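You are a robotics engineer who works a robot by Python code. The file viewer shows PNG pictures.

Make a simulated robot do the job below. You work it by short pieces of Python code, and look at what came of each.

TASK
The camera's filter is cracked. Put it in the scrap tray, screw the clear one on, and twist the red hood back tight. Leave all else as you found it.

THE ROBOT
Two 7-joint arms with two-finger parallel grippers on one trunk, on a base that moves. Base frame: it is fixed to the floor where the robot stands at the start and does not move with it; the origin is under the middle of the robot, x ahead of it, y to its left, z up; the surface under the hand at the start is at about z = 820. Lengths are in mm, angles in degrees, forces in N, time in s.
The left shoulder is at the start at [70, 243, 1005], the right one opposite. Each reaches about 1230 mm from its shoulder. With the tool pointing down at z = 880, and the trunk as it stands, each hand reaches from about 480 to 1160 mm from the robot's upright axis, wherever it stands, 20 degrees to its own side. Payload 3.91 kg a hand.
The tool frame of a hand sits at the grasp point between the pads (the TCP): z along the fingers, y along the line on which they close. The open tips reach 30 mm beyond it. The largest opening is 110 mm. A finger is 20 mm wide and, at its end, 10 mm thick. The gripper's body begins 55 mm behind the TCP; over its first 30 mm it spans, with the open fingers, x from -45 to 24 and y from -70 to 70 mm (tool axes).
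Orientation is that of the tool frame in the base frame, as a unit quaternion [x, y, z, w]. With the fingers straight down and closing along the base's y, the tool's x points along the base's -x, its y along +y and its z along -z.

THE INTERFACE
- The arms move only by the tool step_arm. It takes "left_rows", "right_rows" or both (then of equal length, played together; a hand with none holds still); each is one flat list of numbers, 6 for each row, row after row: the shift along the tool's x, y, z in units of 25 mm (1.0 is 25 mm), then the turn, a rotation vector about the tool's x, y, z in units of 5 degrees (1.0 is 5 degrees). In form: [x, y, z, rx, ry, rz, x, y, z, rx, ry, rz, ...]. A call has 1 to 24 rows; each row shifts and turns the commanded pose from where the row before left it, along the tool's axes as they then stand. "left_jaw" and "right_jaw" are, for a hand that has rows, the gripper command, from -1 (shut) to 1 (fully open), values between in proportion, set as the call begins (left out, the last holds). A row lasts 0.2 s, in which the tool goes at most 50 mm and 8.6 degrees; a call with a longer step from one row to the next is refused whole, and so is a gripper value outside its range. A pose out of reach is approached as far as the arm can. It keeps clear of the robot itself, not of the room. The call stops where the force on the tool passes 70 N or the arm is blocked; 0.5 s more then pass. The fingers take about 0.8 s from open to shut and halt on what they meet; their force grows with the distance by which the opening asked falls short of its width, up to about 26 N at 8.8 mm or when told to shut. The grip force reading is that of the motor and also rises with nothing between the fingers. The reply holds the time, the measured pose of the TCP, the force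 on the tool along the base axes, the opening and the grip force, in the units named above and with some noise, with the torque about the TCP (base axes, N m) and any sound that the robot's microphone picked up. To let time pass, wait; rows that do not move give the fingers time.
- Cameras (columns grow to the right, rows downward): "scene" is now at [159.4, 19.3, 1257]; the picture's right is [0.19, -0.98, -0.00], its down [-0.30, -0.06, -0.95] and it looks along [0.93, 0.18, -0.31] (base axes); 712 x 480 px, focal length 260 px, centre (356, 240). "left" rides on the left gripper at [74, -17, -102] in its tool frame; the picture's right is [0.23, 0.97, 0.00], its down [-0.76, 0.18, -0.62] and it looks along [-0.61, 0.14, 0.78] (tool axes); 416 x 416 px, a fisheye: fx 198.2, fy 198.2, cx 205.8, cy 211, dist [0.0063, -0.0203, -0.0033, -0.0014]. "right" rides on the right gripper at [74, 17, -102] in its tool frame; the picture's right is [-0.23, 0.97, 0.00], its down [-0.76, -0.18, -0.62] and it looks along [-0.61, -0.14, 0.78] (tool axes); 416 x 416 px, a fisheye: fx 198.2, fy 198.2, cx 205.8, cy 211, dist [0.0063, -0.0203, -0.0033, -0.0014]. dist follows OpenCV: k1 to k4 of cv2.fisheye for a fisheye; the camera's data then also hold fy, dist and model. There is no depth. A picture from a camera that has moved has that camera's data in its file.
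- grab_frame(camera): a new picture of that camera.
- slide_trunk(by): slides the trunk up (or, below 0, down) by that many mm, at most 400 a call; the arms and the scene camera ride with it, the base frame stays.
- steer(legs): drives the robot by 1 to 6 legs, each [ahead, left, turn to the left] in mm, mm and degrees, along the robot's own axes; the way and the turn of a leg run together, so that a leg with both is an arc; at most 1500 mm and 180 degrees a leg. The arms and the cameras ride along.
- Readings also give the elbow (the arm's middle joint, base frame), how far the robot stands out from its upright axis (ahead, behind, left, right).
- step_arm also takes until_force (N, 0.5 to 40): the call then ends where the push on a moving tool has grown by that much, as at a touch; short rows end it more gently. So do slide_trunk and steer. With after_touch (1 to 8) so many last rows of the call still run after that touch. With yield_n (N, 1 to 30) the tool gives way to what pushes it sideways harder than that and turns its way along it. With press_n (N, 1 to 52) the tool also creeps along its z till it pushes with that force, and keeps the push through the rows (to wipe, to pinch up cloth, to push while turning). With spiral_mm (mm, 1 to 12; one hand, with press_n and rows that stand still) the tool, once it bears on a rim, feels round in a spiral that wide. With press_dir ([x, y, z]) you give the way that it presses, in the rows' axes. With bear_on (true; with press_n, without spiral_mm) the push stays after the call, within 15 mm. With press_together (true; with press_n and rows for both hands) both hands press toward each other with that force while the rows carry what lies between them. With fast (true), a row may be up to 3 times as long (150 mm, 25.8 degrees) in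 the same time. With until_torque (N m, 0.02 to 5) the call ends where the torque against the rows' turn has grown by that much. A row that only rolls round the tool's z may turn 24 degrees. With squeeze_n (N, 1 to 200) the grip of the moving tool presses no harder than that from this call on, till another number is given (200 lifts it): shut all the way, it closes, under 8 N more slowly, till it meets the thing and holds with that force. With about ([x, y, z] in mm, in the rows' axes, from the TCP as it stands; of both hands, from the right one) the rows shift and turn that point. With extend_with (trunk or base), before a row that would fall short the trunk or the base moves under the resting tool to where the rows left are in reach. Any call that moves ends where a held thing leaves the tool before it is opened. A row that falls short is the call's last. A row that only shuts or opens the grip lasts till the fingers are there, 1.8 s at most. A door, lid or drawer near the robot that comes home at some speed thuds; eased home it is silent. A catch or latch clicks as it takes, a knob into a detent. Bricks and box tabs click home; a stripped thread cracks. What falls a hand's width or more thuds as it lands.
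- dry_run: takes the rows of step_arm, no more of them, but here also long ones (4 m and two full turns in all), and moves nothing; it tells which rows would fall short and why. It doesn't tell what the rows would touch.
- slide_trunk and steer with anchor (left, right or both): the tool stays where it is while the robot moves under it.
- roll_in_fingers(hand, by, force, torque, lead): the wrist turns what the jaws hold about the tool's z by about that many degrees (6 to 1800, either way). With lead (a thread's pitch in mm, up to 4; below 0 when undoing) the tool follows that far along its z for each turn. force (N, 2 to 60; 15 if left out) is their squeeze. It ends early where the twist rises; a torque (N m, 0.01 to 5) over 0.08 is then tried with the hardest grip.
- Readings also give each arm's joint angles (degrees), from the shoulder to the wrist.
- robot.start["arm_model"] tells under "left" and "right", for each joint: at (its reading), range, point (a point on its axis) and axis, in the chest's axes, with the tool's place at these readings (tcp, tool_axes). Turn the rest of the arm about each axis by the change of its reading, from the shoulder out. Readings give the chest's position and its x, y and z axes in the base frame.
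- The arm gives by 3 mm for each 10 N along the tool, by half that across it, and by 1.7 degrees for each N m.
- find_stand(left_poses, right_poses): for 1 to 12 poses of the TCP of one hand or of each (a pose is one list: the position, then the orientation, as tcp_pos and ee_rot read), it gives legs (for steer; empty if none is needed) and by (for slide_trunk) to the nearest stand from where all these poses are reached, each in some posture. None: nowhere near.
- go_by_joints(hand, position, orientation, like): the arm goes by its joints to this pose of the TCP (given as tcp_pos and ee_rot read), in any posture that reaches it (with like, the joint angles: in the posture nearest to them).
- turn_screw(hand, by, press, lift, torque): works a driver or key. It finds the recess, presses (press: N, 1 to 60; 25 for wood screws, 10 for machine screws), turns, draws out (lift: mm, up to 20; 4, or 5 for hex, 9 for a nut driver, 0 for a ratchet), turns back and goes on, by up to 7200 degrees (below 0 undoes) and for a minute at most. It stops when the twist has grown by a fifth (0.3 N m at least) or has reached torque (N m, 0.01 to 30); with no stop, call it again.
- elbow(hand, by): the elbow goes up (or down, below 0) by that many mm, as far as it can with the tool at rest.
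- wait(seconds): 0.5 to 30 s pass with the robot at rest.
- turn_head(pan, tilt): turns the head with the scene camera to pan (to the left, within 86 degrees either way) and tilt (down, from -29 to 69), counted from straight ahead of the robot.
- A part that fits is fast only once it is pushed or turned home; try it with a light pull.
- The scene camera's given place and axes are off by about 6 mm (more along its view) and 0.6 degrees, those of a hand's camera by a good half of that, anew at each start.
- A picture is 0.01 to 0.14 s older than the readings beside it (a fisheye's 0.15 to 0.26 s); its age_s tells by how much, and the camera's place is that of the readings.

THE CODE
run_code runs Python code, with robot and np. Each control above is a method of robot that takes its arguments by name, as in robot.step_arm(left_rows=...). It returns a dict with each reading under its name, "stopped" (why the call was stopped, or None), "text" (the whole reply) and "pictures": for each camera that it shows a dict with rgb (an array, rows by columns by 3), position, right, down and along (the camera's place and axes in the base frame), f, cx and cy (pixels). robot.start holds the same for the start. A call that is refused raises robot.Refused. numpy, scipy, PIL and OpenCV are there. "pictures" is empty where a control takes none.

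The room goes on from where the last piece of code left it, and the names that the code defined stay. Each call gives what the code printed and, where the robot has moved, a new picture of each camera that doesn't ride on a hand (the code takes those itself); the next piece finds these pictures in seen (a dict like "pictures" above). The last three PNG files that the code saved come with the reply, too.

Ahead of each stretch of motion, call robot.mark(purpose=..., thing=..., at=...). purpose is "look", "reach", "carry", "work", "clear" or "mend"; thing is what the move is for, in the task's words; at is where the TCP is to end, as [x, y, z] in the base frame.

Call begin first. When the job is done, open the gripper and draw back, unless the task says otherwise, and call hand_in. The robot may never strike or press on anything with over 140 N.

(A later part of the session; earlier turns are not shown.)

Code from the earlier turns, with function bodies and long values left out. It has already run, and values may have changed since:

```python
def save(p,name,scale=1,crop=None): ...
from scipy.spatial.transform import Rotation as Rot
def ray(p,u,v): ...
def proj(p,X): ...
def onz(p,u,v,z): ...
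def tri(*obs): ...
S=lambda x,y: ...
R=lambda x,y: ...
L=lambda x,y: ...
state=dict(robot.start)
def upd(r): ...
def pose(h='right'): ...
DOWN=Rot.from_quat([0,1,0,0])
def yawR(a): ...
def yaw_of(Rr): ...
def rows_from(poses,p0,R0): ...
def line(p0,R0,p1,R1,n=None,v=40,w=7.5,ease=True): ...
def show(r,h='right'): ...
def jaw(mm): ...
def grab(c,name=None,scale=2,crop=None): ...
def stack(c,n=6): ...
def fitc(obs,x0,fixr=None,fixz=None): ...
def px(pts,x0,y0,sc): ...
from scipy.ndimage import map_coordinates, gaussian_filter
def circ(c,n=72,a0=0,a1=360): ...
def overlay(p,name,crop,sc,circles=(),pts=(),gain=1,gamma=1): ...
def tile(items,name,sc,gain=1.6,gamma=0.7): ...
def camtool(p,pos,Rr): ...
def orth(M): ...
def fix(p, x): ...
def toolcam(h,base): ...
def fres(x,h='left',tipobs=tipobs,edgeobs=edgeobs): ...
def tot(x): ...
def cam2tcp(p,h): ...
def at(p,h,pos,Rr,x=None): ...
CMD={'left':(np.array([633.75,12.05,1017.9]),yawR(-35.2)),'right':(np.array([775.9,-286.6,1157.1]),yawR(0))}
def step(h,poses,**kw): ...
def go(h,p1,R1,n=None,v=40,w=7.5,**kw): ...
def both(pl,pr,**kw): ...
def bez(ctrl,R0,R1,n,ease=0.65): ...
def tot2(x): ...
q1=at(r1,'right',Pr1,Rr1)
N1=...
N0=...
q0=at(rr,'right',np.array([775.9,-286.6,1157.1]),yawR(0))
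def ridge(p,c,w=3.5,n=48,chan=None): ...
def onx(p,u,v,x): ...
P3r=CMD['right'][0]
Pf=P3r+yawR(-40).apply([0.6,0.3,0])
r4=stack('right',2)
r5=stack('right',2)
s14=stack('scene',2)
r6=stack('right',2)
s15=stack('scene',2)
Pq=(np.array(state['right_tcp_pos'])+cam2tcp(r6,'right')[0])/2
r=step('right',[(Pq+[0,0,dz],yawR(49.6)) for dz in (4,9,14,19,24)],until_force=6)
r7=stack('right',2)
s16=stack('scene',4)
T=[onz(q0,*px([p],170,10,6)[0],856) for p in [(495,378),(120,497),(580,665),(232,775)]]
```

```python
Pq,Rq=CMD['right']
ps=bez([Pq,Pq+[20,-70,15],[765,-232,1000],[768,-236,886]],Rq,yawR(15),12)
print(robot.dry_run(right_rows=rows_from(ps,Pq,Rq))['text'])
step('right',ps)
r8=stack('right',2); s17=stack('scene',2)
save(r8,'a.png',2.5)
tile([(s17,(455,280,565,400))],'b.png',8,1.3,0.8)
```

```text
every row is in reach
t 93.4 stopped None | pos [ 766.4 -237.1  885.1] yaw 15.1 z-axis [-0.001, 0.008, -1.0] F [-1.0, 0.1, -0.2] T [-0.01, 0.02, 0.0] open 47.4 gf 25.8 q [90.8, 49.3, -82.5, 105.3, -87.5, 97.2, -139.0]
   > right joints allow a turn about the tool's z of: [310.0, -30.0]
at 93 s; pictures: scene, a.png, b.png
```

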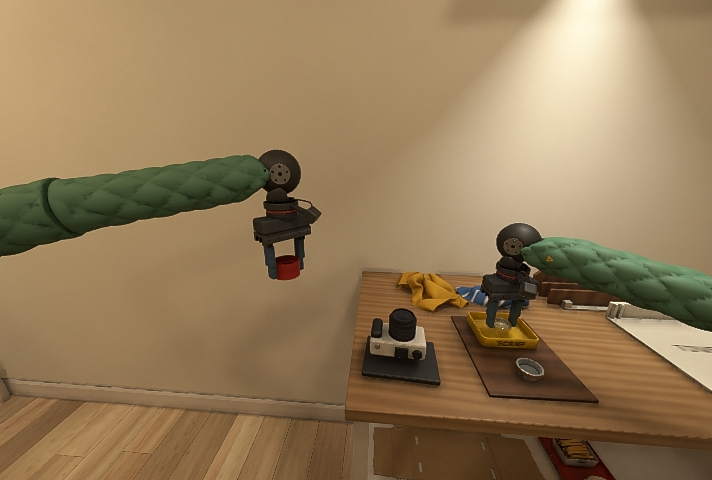

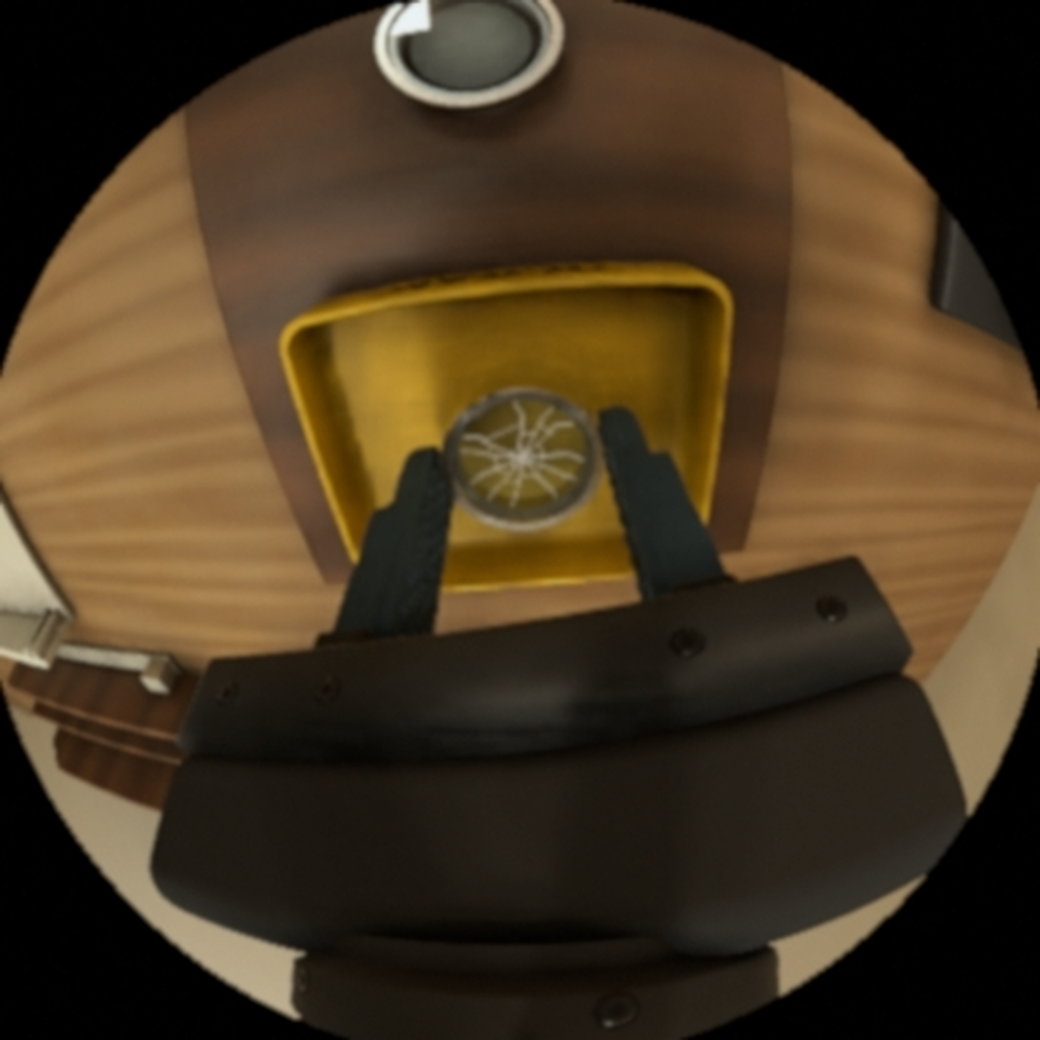

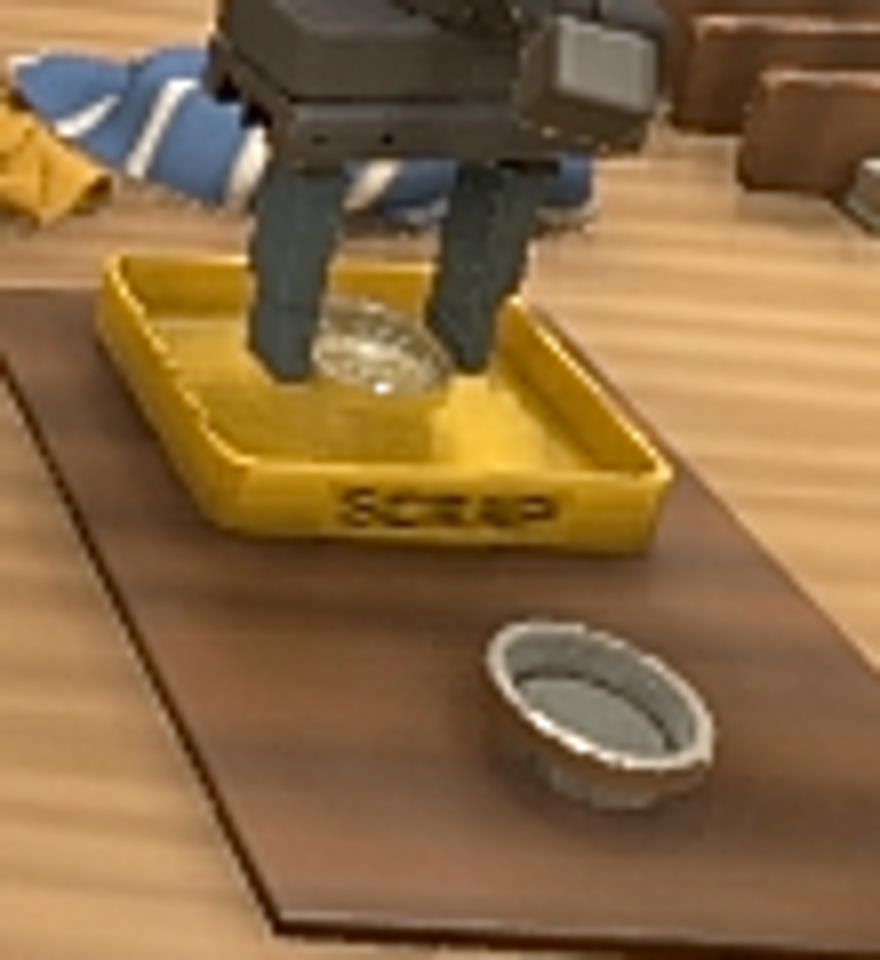

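```python
Pq,Rq=CMD['right']
r=step('right',[(Pq+[0,0,-dz],Rq) for dz in (5,10,14,17,20,23,26,29,32)],until_force=3)
r9=stack('right',2); s18=stack('scene',2)
tile([(r9,(130,0,250,70))],'a.png',10,1.3,0.8)
tile([(s18,(455,280,565,400))],'b.png',8,1.3,0.8)
```

```text
t 95.4 stopped stopped in row 7 (right hand): the force on the tool changed by as much as was asked; the commanded pose now lies on the row's line, as far along as the tool got | pos [ 767.4 -237.7  865.5] yaw 15.1 z-axis [-0.001, 0.008, -1.0] F [-1.1, -0.6, 1.2] T [-0.01, -0.02, -0.01] open 47.4 gf 25.8 q [89.4, 49.4, -82.9, 105.3, -88.7, 96.0, -139.2]
   > right joints allow a turn about the tool's z of: [310.0, -30.0]
   > stopped in row 7 (right hand): the force on the tool changed by as much as was asked; the commanded pose now lies on the row's line, as far along as the tool got
at 95 s; pictures: scene, a.png, b.png
```

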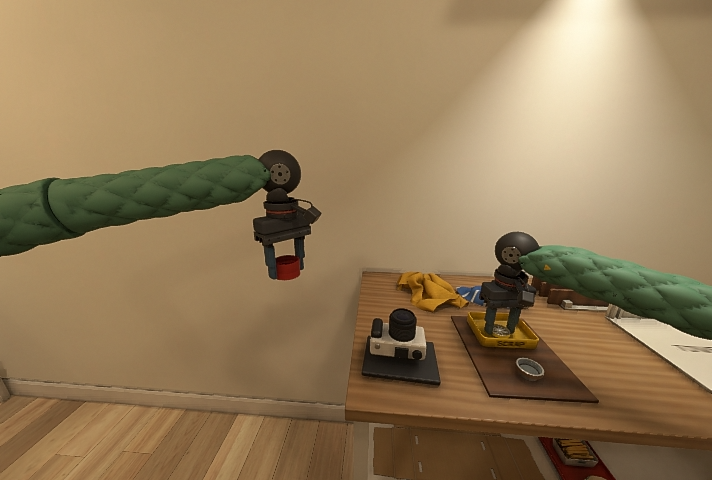

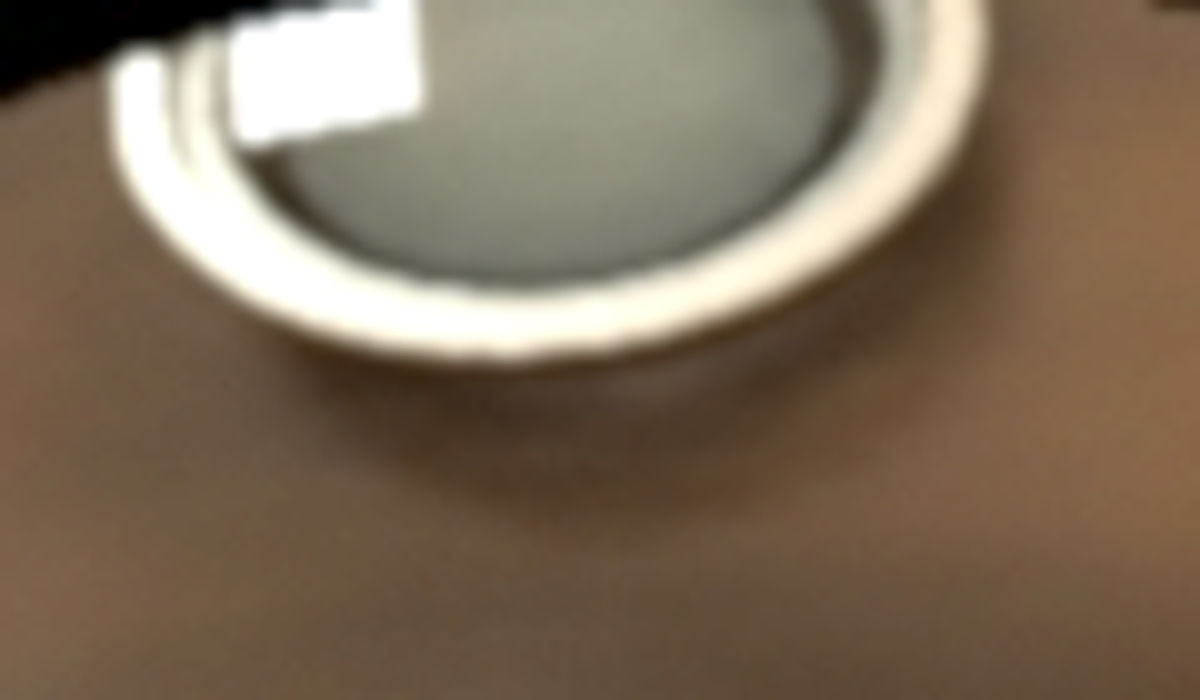

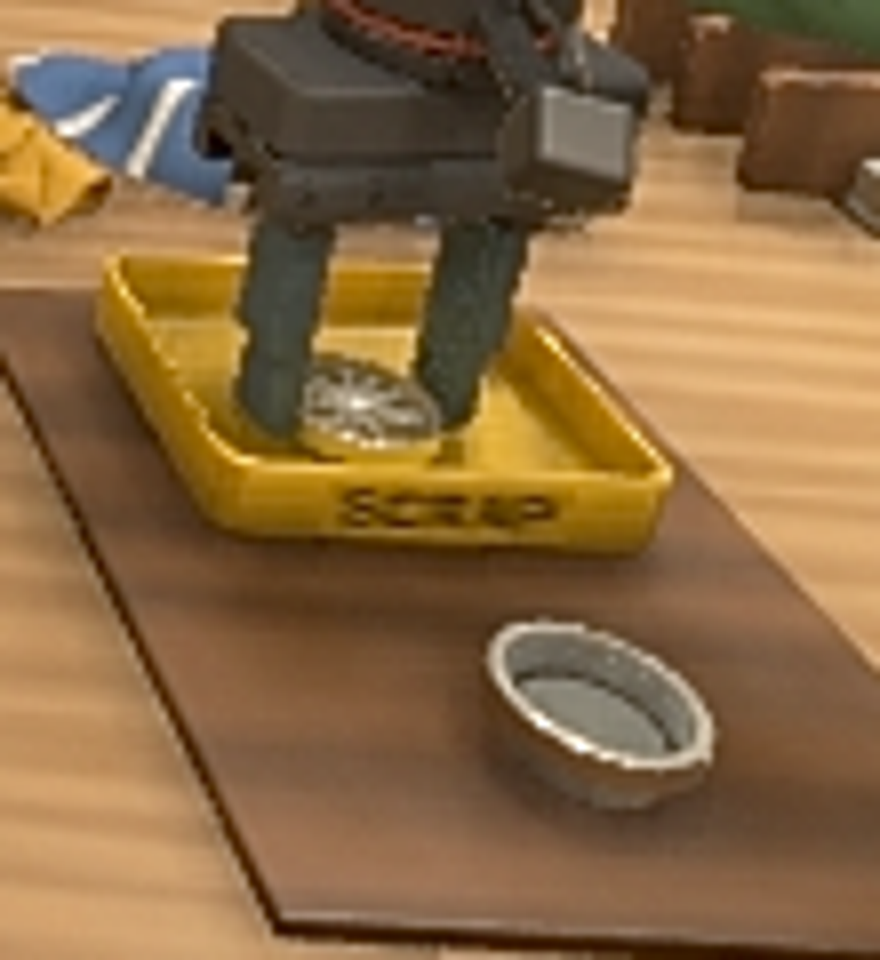

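```python
Pq=(np.array(state['right_tcp_pos'])+cam2tcp(r9,'right')[0]+np.array([767.2,-236.8,865.5]))/3; Rq=yawR(15); CMD['right']=(Pq,Rq)
robot.mark(purpose='clear',thing='cracked filter',at=[767,-237,900])
step('right',[(Pq,Rq),(Pq,Rq),(Pq+[0,0,3],Rq)],right_jaw=jaw(66))
robot.mark(purpose='reach',thing='clear filter',at=[640,-254,870])
Pq,Rq=CMD['right']
step('right',bez([Pq,Pq+[0,0,70],[690,-250,935],[641,-254,905]],Rq,yawR(15),8))
r10=stack('right',4); s19=stack('scene',3)
Pr10=(np.array(state['right_tcp_pos'])+cam2tcp(r10,'right')[0]+CMD['right'][0])/3; print(Pr10)
tile([(r10,(150,110,280,230))],'a.png',8,1.3,0.8)
tile([(s19,(455,280,565,400))],'b.png',8,1.3,0.8)
```

```text
t 96.6 stopped None | pos [ 767.3 -237.6  866. ] yaw 15.1 z-axis [-0.003, 0.004, -1.0] F [-0.3, -0.6, -0.4] T [0.02, 0.0, -0.01] open 66.3 gf 0.0 q [89.5, 49.4, -82.9, 105.3, -88.6, 96.1, -139.2]
   > right joints allow a turn about the tool's z of: [310.0, -30.0]
t 98.6 stopped None | pos [ 641.7 -255.2  904.6] yaw 15.1 z-axis [-0.001, 0.004, -1.0] F [-0.8, -0.1, 0.0] T [-0.01, 0.01, 0.01] open 66.3 gf 0.1 q [90.8, 58.2, -79.7, 122.0, -84.0, 98.6, -130.9]
   > right joints allow a turn about the tool's z of: [300.0, -40.0]
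[ 641.23 -254.41  904.52]
at 99 s; pictures: scene, a.png, b.png
```

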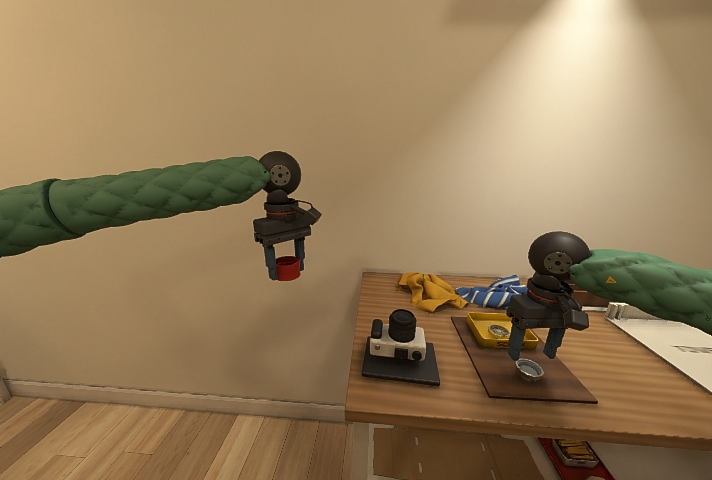

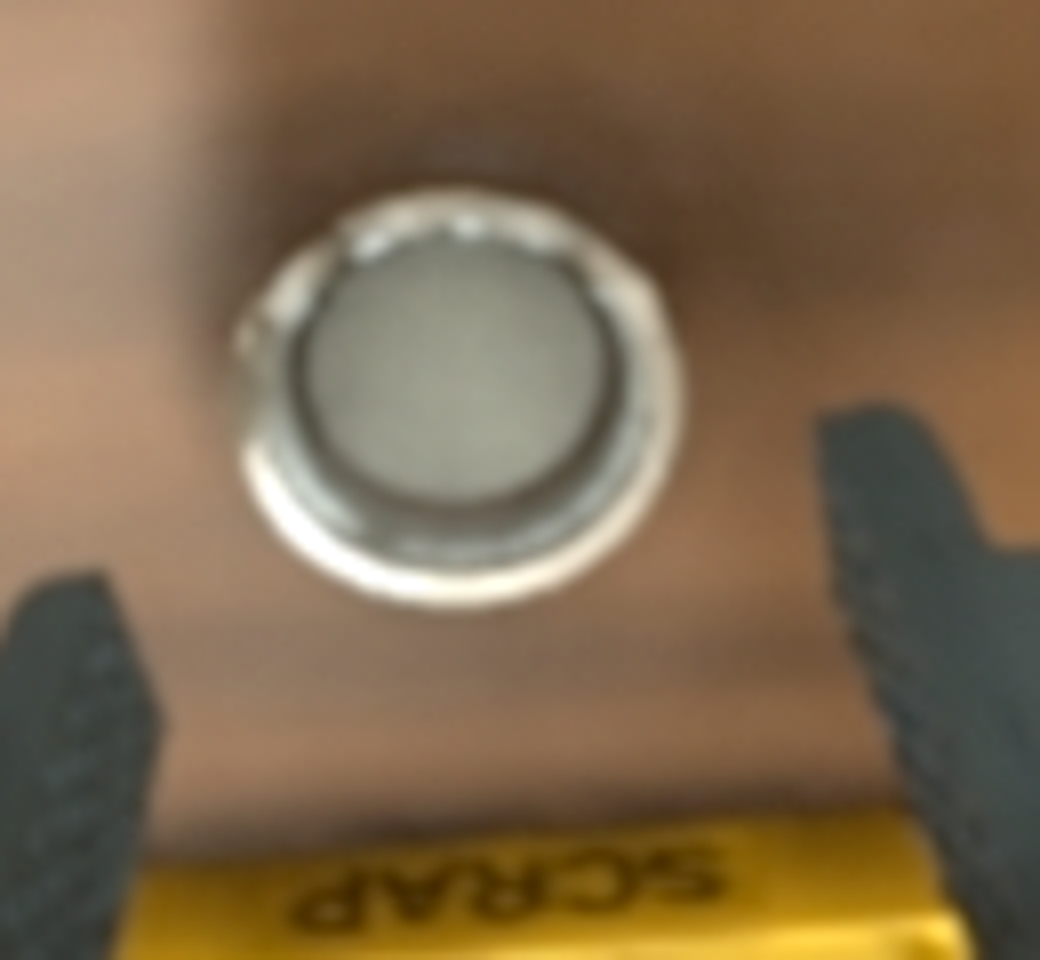

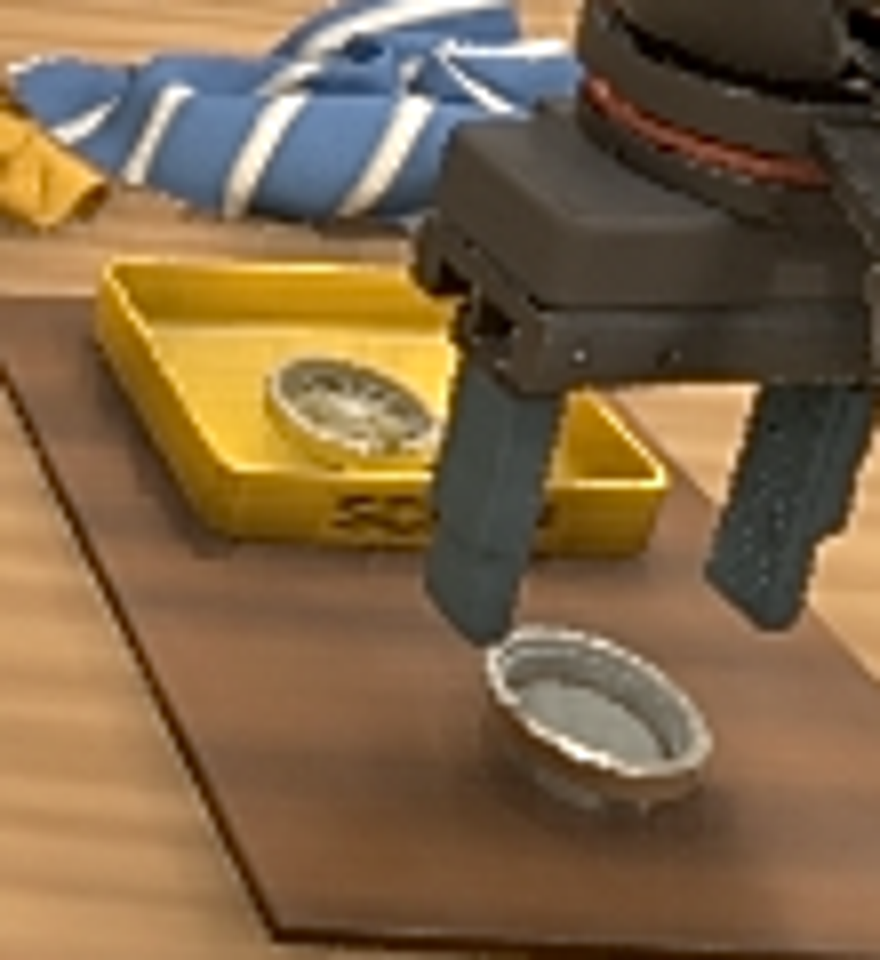

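```python
q10=at(r10,'right',Pr10,Rot.from_rotvec([0.004,0.001,0])*yawR(15.1))
O10=px([(238,400),(240,340),(275,275),(350,212),(460,186),(570,210),(650,280),(686,395),(665,490),(590,570),(455,609),(330,578),(255,490)],150,110,8)
for r_ in (25,25.5,26): print(fitc([(q10,O10)],[640,-254,850,25],fixr=r_))
print('with far views',fitc([(q10,O10),(q1,N1),(q0,N0)],[640,-254,850,25]))
q8=at(r8,'right',np.array([767.2,-236.8,885.5]),Rot.from_rotvec([0.008,0.001,0])*yawR(15.1))
m10=ridge(q10,[640,-254,850,23.3],3); m8=ridge(q8,[640,-254,850,23.3],5); m8=[p for p in m8 if p[1]>12]; print(len(m10),len(m8))
m10=[p for p in m10 if p[0]>190]
print(fitc([(q10,m10),(q8,m8)],[640,-254,850,23]))
D10=px([(305,365),(340,280),(460,237),(570,275),(608,375),(570,455),(458,497),(345,455)],150,110,8)
D1=px([(1128-810,315),(1165-810,272),(1225-810,290),(1268-810,365),(1235-810,408),(1160-810,385)],65,130,9)
print('disc',fitc([(q10,D10),(q1,D1)],[640,-254,840,17]))
for z in (835,838,841,844): print(fitc([(q10,D10)],[640,-254,840,17],fixz=z))
# reference: the cracked ring as it was held on the lens
O4=px([(176,385),(200,305),(270,248),(350,233),(440,255),(500,320),(517,395),(480,480),(410,520),(340,531),(250,505),(195,450)],140,110,5)
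for r_ in (25,25.5,26):
    c,e=fitc([(at(r4,'right',np.zeros(3),DOWN),O4)],[0,0,-20,25],fixr=r_); print('held ref',DOWN.inv().apply(c[:3]),r_,e)
```

```text
(array([ 636.02, -255.25,  848.38,   25.  ]), 0.46)
(array([ 637.43, -255.15,  845.23,   25.5 ]), 0.46)
(array([ 638.85, -255.05,  842.07,   26.  ]), 0.46)
with far views (array([ 638.52, -255.16,  844.02,   25.9 ]), 1.18)
11 24
(array([ 638.82, -255.5 ,  841.79,   23.05]), 0.35)
disc (array([ 637.09, -255.56,  836.01,   17.22]), 1.67)
(array([ 637.02, -255.42,  835.  ,   17.29]), 0.42)
(array([ 635.76, -255.5 ,  838.  ,   16.98]), 0.42)
(array([ 634.5 , -255.58,  841.  ,   16.68]), 0.42)
(array([ 633.24, -255.67,  844.  ,   16.38]), 0.42)
held ref [ 0.22  0.23 18.52] 25 0.47
held ref [-1.27 -0.06 20.93] 25.5 0.47
held ref [-2.77 -0.35 23.33] 26 0.47
at 99 s; pictures: none, as the robot has not moved
```

```python
CMD['right']=(Pr10,yawR(15))
robot.mark(purpose='reach',thing='clear filter',at=[636.5,-255.4,866.5])
Pq,Rq=CMD['right']
step('right',bez([Pq,[636.5,-255.4,890],[636.5,-255.4,866.5]],Rq,Rq,5),right_jaw=jaw(61))
r11=stack('right',3); s20=stack('scene',3); print(cam2tcp(r11,'right')[0])
q=at(r11,'right',np.zeros(3),DOWN)
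overlay(q,'a.png',(140,110,290,240),7,[np.r_[DOWN.apply([-1.27,-0.06,20.93]),25.5]],gain=1.2,gamma=0.7)
tile([(s20,(495,330,565,400))],'b.png',12,1.3,0.8)
```

```text
t 100.1 stopped None | pos [ 636.5 -253.6  866.6] yaw 15.1 z-axis [-0.005, 0.007, -1.0] F [0.9, 0.3, -0.1] T [0.01, 0.03, 0.03] open 61.1 gf 0.0 q [88.0, 58.7, -80.8, 123.1, -86.9, 96.4, -130.7]
   > right joints allow a turn about the tool's z of: [300.0, -40.0]
[ 636.88 -253.82  866.17]
at 100 s; pictures: scene, a.png, b.png
```

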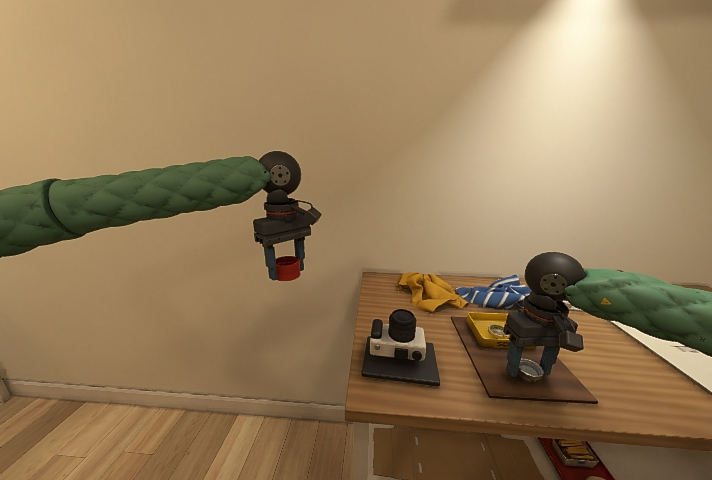

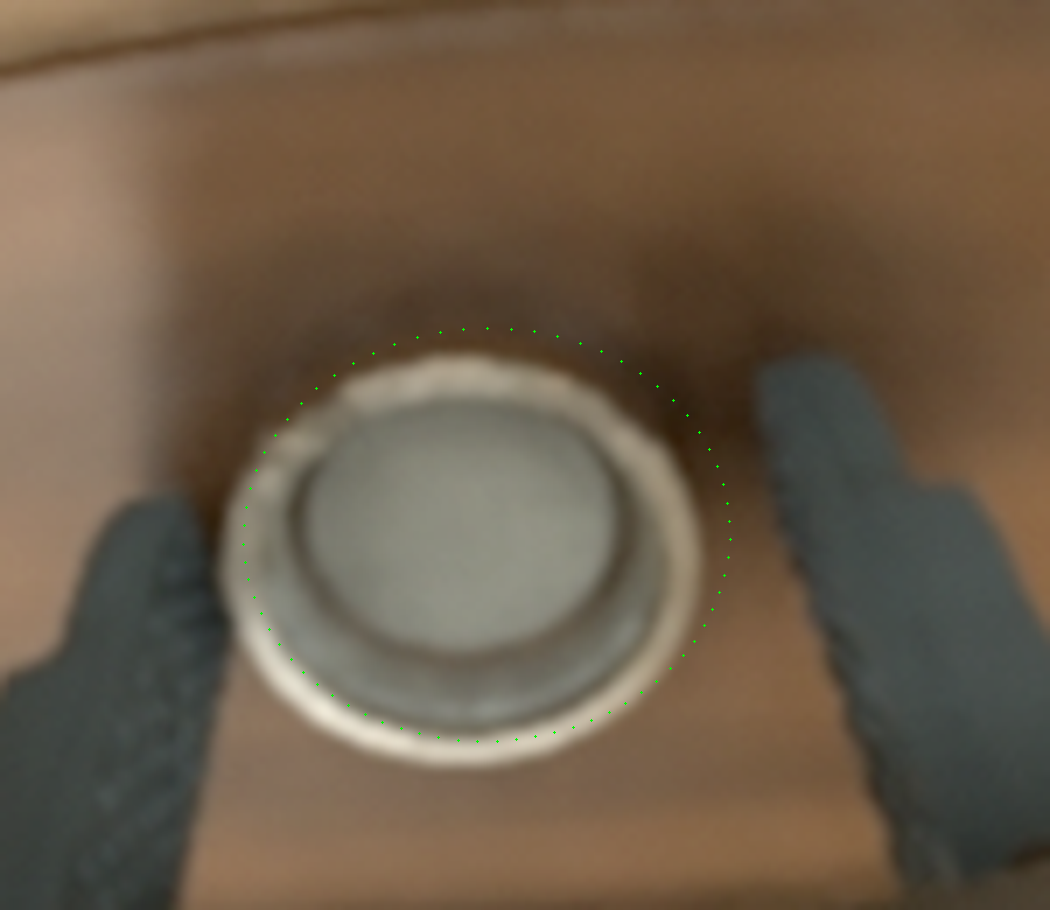

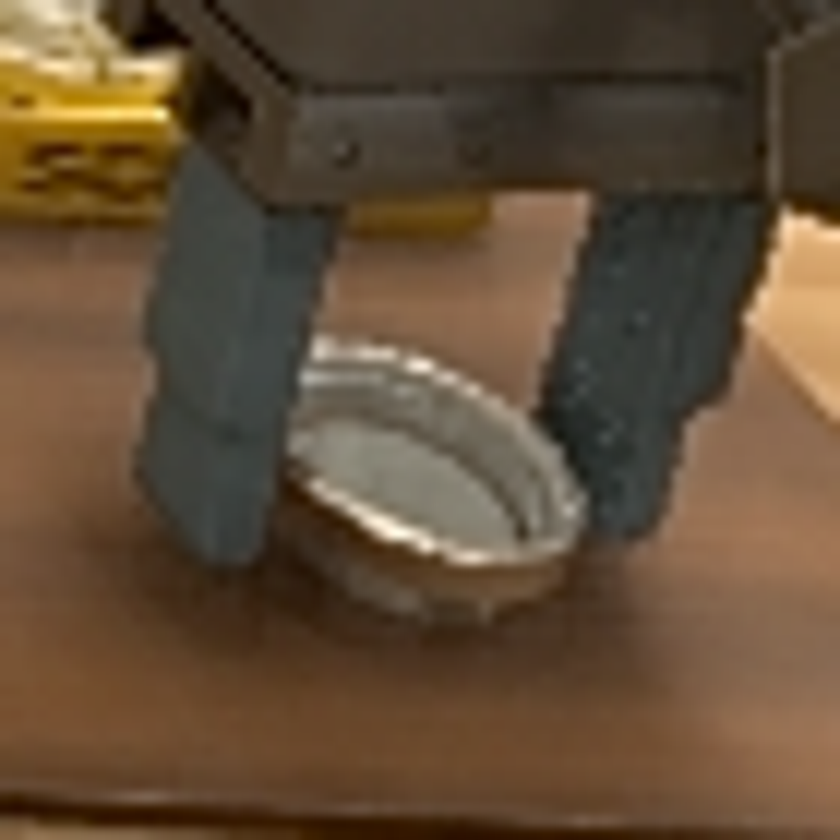

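```python
O11=px([(221,565),(245,470),(335,390),(460,353),(580,378),(672,450),(703,560),(675,660),(590,735),(465,769),(340,742),(250,665)],140,110,7)
O5=px([(178,385),(200,305),(270,245),(350,228),(440,250),(500,315),(518,390),(485,470),(420,512),(345,524),(250,500),(195,445)],140,110,5)
for nm,p,O in (('new',r11,O11),('r4',r4,O4),('r5',r5,O5)):
  for r_ in (25,25.5):
    c,e=fitc([(at(p,'right',np.zeros(3),DOWN),O)],[0,0,-20,25],fixr=r_); print(nm,DOWN.inv().apply(c[:3]),r_,e)
P11=np.array([636.65,-254.0,866.4]); q11=at(r11,'right',P11,Rot.from_rotvec([0.006,0.004,0])*yawR(15.1))
print(fitc([(q11,O11),(q10,O10)],[640,-254,850,25]))
m11=[p for p in ridge(q11,[640,-256,845,23.5],3)]; print(len(m11),fitc([(q11,m11),(q10,m10),(q8,m8)],[640,-254,850,23]))
c,e=fitc([(at(r11,'right',np.zeros(3),DOWN),m11)],[0,0,-20,23],fixr=23.2); print(DOWN.inv().apply(c[:3]),e)
```

```text
new [-1.03 -2.59 16.29] 25 0.37
new [-2.54 -2.93 18.65] 25.5 0.37
r4 [ 0.22  0.23 18.52] 25 0.47
r4 [-1.27 -0.06 20.93] 25.5 0.47
r5 [ 0.37  0.46 19.54] 25 0.43
r5 [-1.12  0.17 21.96] 25.5 0.43
(array([ 629.32, -256.15,  863.81,   22.32]), 0.67)
45 (array([ 639.93, -255.67,  847.38,   23.02]), 0.78)
[-3.28 -3.1  19.71] 0.3
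at 100 s; pictures: none, as the robot has not moved
```

```python
Pq,Rq=CMD['right']; Pn=Pq+Rq.apply([-1.4,-2.9,-1.3])
step('right',[(Pn,Rq)])
step('right',[(Pn,Rq)]*3,right_jaw=-1,squeeze_n=20)
r12=stack('right',3); s21=stack('scene',2)
q=at(r12,'right',np.zeros(3),DOWN)
overlay(q,'a.png',(140,110,290,240),7,[np.r_[DOWN.apply([-1.27,-0.06,20.93]),25.5]],gain=1.2,gamma=0.7)
m=ridge(q,np.r_[DOWN.apply([-1.5,0,20.5]),23.3],3); c,e=fitc([(q,m)],[0,0,-20,23],fixr=23.2); print(len(m),DOWN.inv().apply(c[:3]),e)
```

```text
t 100.9 stopped None | pos [ 640.6 -256.2  867.1] yaw 15.1 z-axis [-0.005, 0.007, -1.0] F [0.6, -0.1, -0.3] T [0.02, -0.04, 0.01] open 61.1 gf 0.0 q [89.4, 59.0, -82.1, 122.7, -86.4, 95.9, -131.2]
   > right joints allow a turn about the tool's z of: [300.0, -40.0]
t 102.3 stopped None | pos [ 638.4 -257.6  869.7] yaw 15.2 z-axis [0.003, 0.008, -1.0] F [0.3, 0.0, 0.1] T [-0.01, 0.01, -0.01] open 47.6 gf 17.6 q [89.4, 59.1, -82.0, 122.9, -86.5, 95.8, -131.2]
   > right joints allow a turn about the tool's z of: [300.0, -40.0]
40 [-1.85 -0.23 20.62] 0.6
at 102 s; pictures: scene, a.png
```

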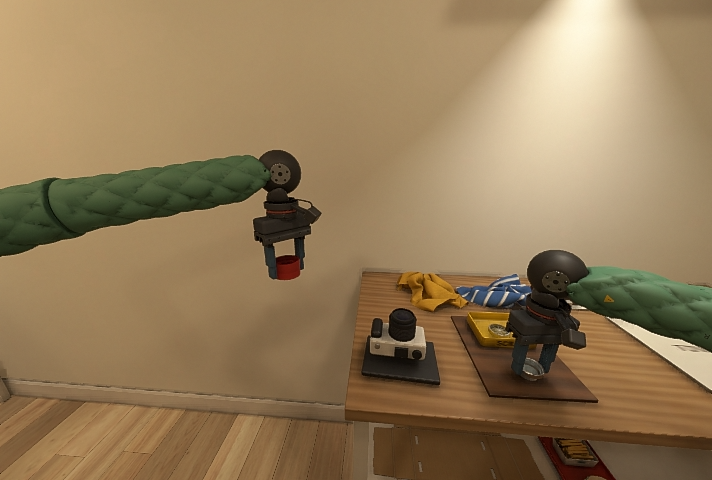

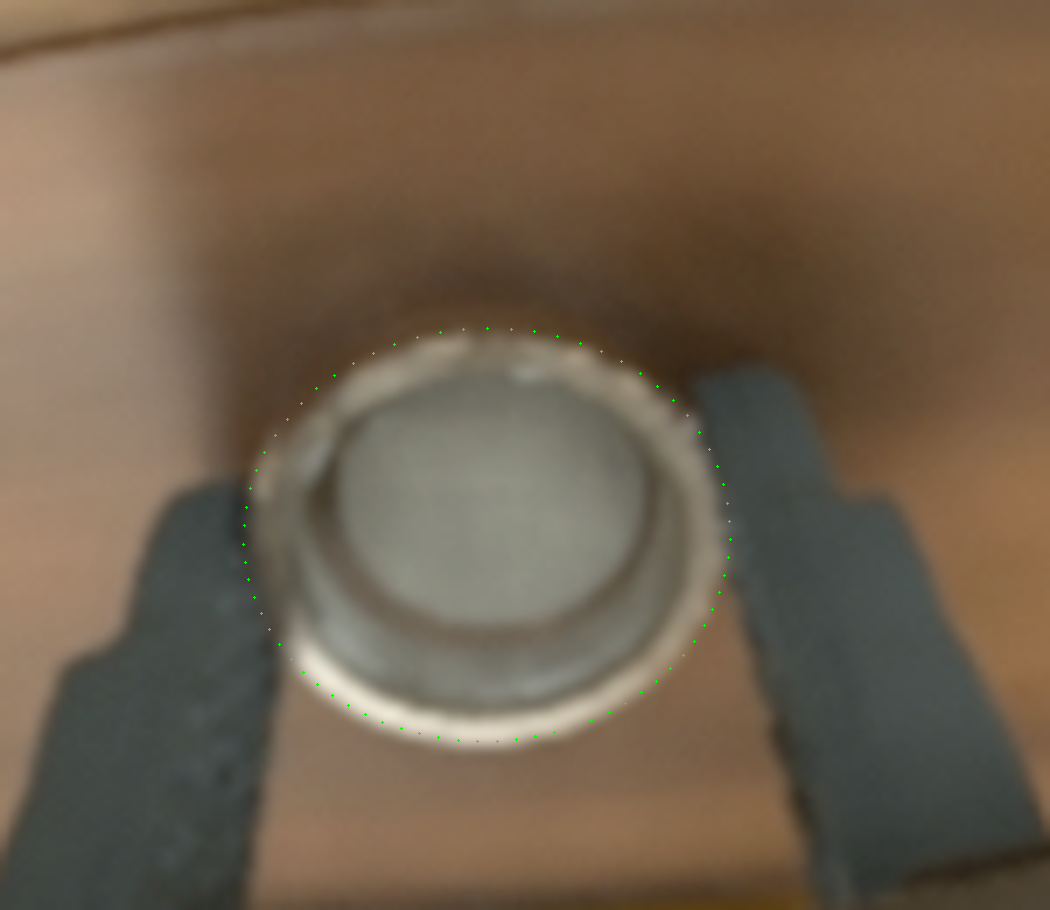

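```python
Pq=(np.array([640.6,-256.2,867.1])+np.array([638.4,-257.6,869.7])+cam2tcp(r12,'right')[0]+Pn)/4; print(Pq)
CMD['right']=(Pq,Rot.from_rotvec([0.005,0.001,0])*yawR(15.1)); Rq=CMD['right'][1]
robot.mark(purpose='carry',thing='clear filter',at=[636.3,7.5,978])
ps=[(Pq+[0,0,4],Rq),(Pq+[0,0,14],Rq)]+bez([Pq+[0,0,14],Pq+[0,0,150],[636,-90,1040],[636.3,7.5,1003]],Rq,yawR(49.5),13,ease=0.5)
print(robot.dry_run(right_rows=rows_from(ps,Pq,Rq))['text'], np.array([p for p,_ in ps]))
step('right',ps)
r13=stack('right',4); s22=stack('scene',4); print(cam2tcp(r13,'right')[0],cam2tcp(r7,'right')[0])
tile([(r7,(140,100,290,230)),(r13,(140,100,290,230))],'a.png',5,1.6,0.6)
tile([(s22,(375,275,435,345)),(s22,(500,335,560,405))],'b.png',12,1.6,0.6)
```

```text
[ 639.1  -257.25  868.18]
every row is in reach [[ 639.1  -257.25  872.18]
 [ 639.1  -257.25  882.18]
 [ 639.08 -256.44  898.19]
 [ 639.01 -252.64  918.99]
 [ 638.85 -243.55  942.62]
 [ 638.58 -227.4   966.19]
 [ 638.21 -204.22  986.61]
 [ 637.79 -175.84 1002.06]
 [ 637.36 -144.65 1012.23]
 [ 636.98 -112.76 1017.62]
 [ 636.67  -81.83 1019.01]
 [ 636.45  -53.26 1017.26]
 [ 636.32  -28.21 1013.28]
 [ 636.28   -7.69 1008.12]
 [ 636.3     7.5  1003.  ]]
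t 105.8 stopped None | pos [ 634.5    7.2 1000.4] yaw 49.4 z-axis [-0.003, 0.003, -1.0] F [0.2, 0.9, -0.4] T [-0.01, -0.03, 0.01] open 47.6 gf 18.0 q [100.9, 30.0, -80.3, 113.1, -75.5, 99.7, -144.3]
   > right joints allow a turn about the tool's z of: [350.0, -30.0]
[ 634.8    5.4 1001.6] [ 636.1     7.16 1003.65]
at 106 s; pictures: scene, a.png, b.png
```

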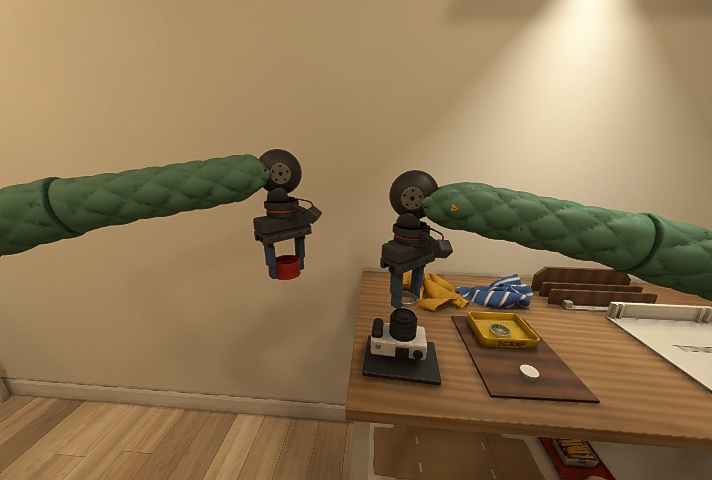

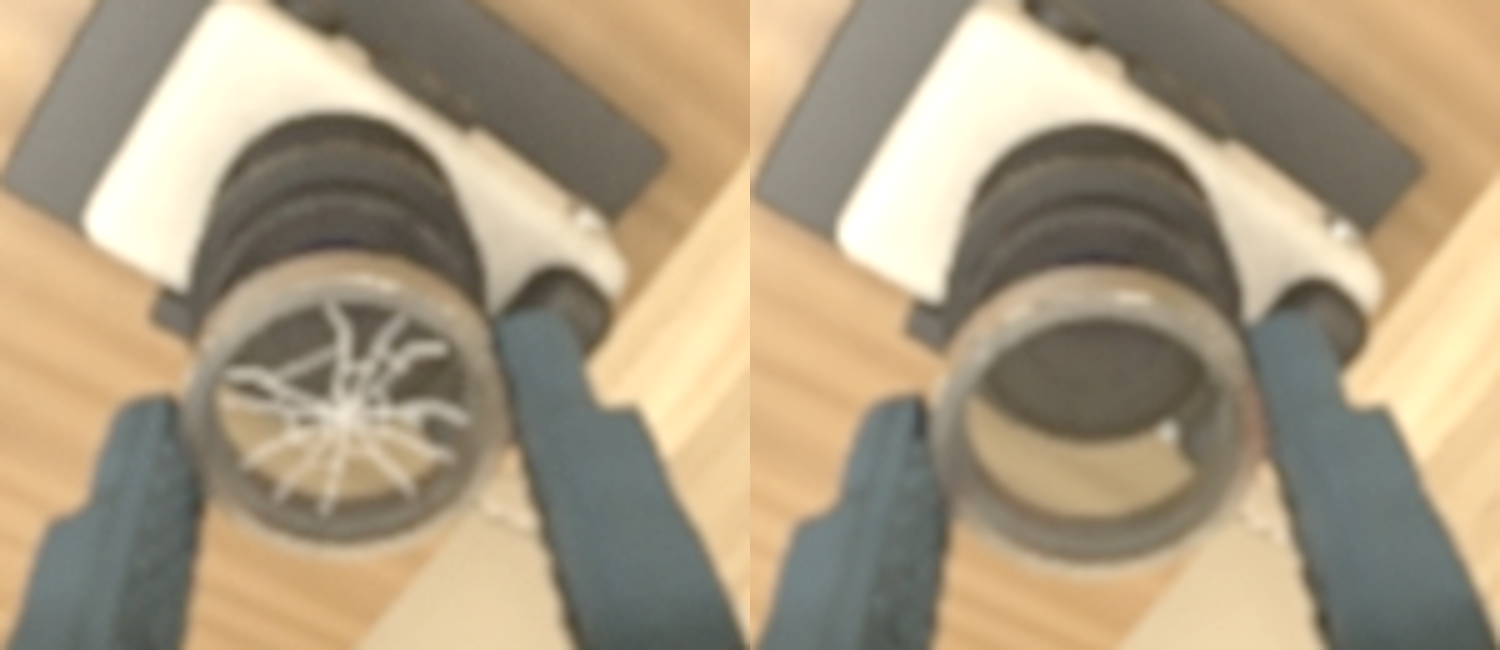

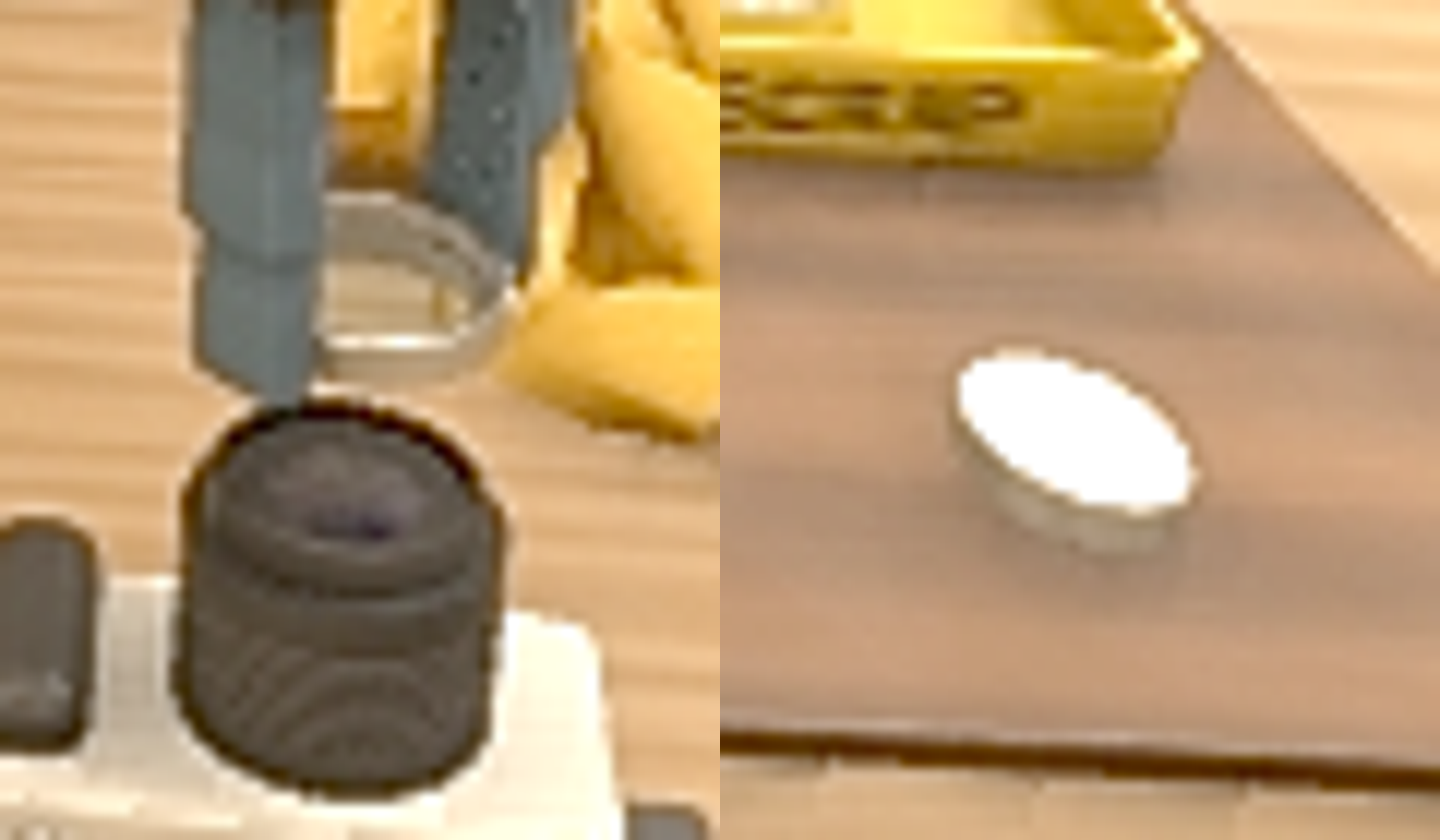

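```python
CMD['right']=(np.array([634.9,6.1,1001.2]),Rot.from_rotvec([0.002,0.002,0])*yawR(49.4))
go('right',[636.6,8.0,981],yawR(49.5),n=3)
r14=stack('right',5); s23=stack('scene',4); print(cam2tcp(r14,'right')[0])
tile([(r5,(140,110,290,240)),(r14,(140,110,290,240))],'a.png',5,1.6,0.6)
tile([(s15,(375,280,435,350)),(s23,(375,280,435,350))],'b.png',12,1.6,0.6)
# barrel shoulder ring and body edge in the tool's frame, same method in each picture
def edgefit(p,ztcp,z,r0,a0,a1,w=5,mode='grad'):
    q=at(p,'right',np.array([0,0,ztcp]),DOWN); g=p['rgb'].astype(float).mean(2); pts=[]
    for a in np.radians(np.linspace(a0,a1,31)):
        rs=np.linspace(r0-w,r0+w,81); uv=proj(q,np.stack([rs*np.cos(a),rs*np.sin(a),z+0*rs],1))
        v=map_coordinates(g,[uv[:,1],uv[:,0]],order=3); d=np.gradient(v) if mode=='grad' else v
        pts.append(tuple(uv[d.argmax()]))
    return q,pts
for nm,p,zt in (('r4',r4,969),('r5',r5,970),('r6',r6,978.6),('r7',r7,1003.6),('r13',r13,1001.2),('r14',r14,981)):
    q,pts=edgefit(p,zt,895,29.5,120,215,w=6)
    print(nm,fitc([(q,pts)],[0,0,895,29.5],fixr=29.5,fixz=895))
```

```text
t 106.8 stopped None | pos [638.2   9.1 982.5] yaw 49.3 z-axis [0.005, 0.003, -1.0] F [-0.1, 0.4, -0.1] T [0.02, -0.01, 0.04] open 47.6 gf 17.7 q [99.6, 29.9, -81.1, 113.5, -77.5, 98.7, -144.2]
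   > right joints allow a turn about the tool's z of: [350.0, -20.0]
[636.62   8.06 981.12]
r4 (array([  1.  ,  -0.04, 895.  ,  29.5 ]), 0.18)
r5 (array([  1.73,  -0.28, 895.  ,  29.5 ]), 0.21)
r6 (array([ -0.41,  -0.58, 895.  ,  29.5 ]), 0.2)
r7 (array([  1.52,  -1.44, 895.  ,  29.5 ]), 0.15)
r13 (array([  3.69,  -0.81, 895.  ,  29.5 ]), 0.11)
r14 (array([ -2.24,  -0.74, 895.  ,  29.5 ]), 0.28)
at 107 s; pictures: scene, a.png, b.png
```

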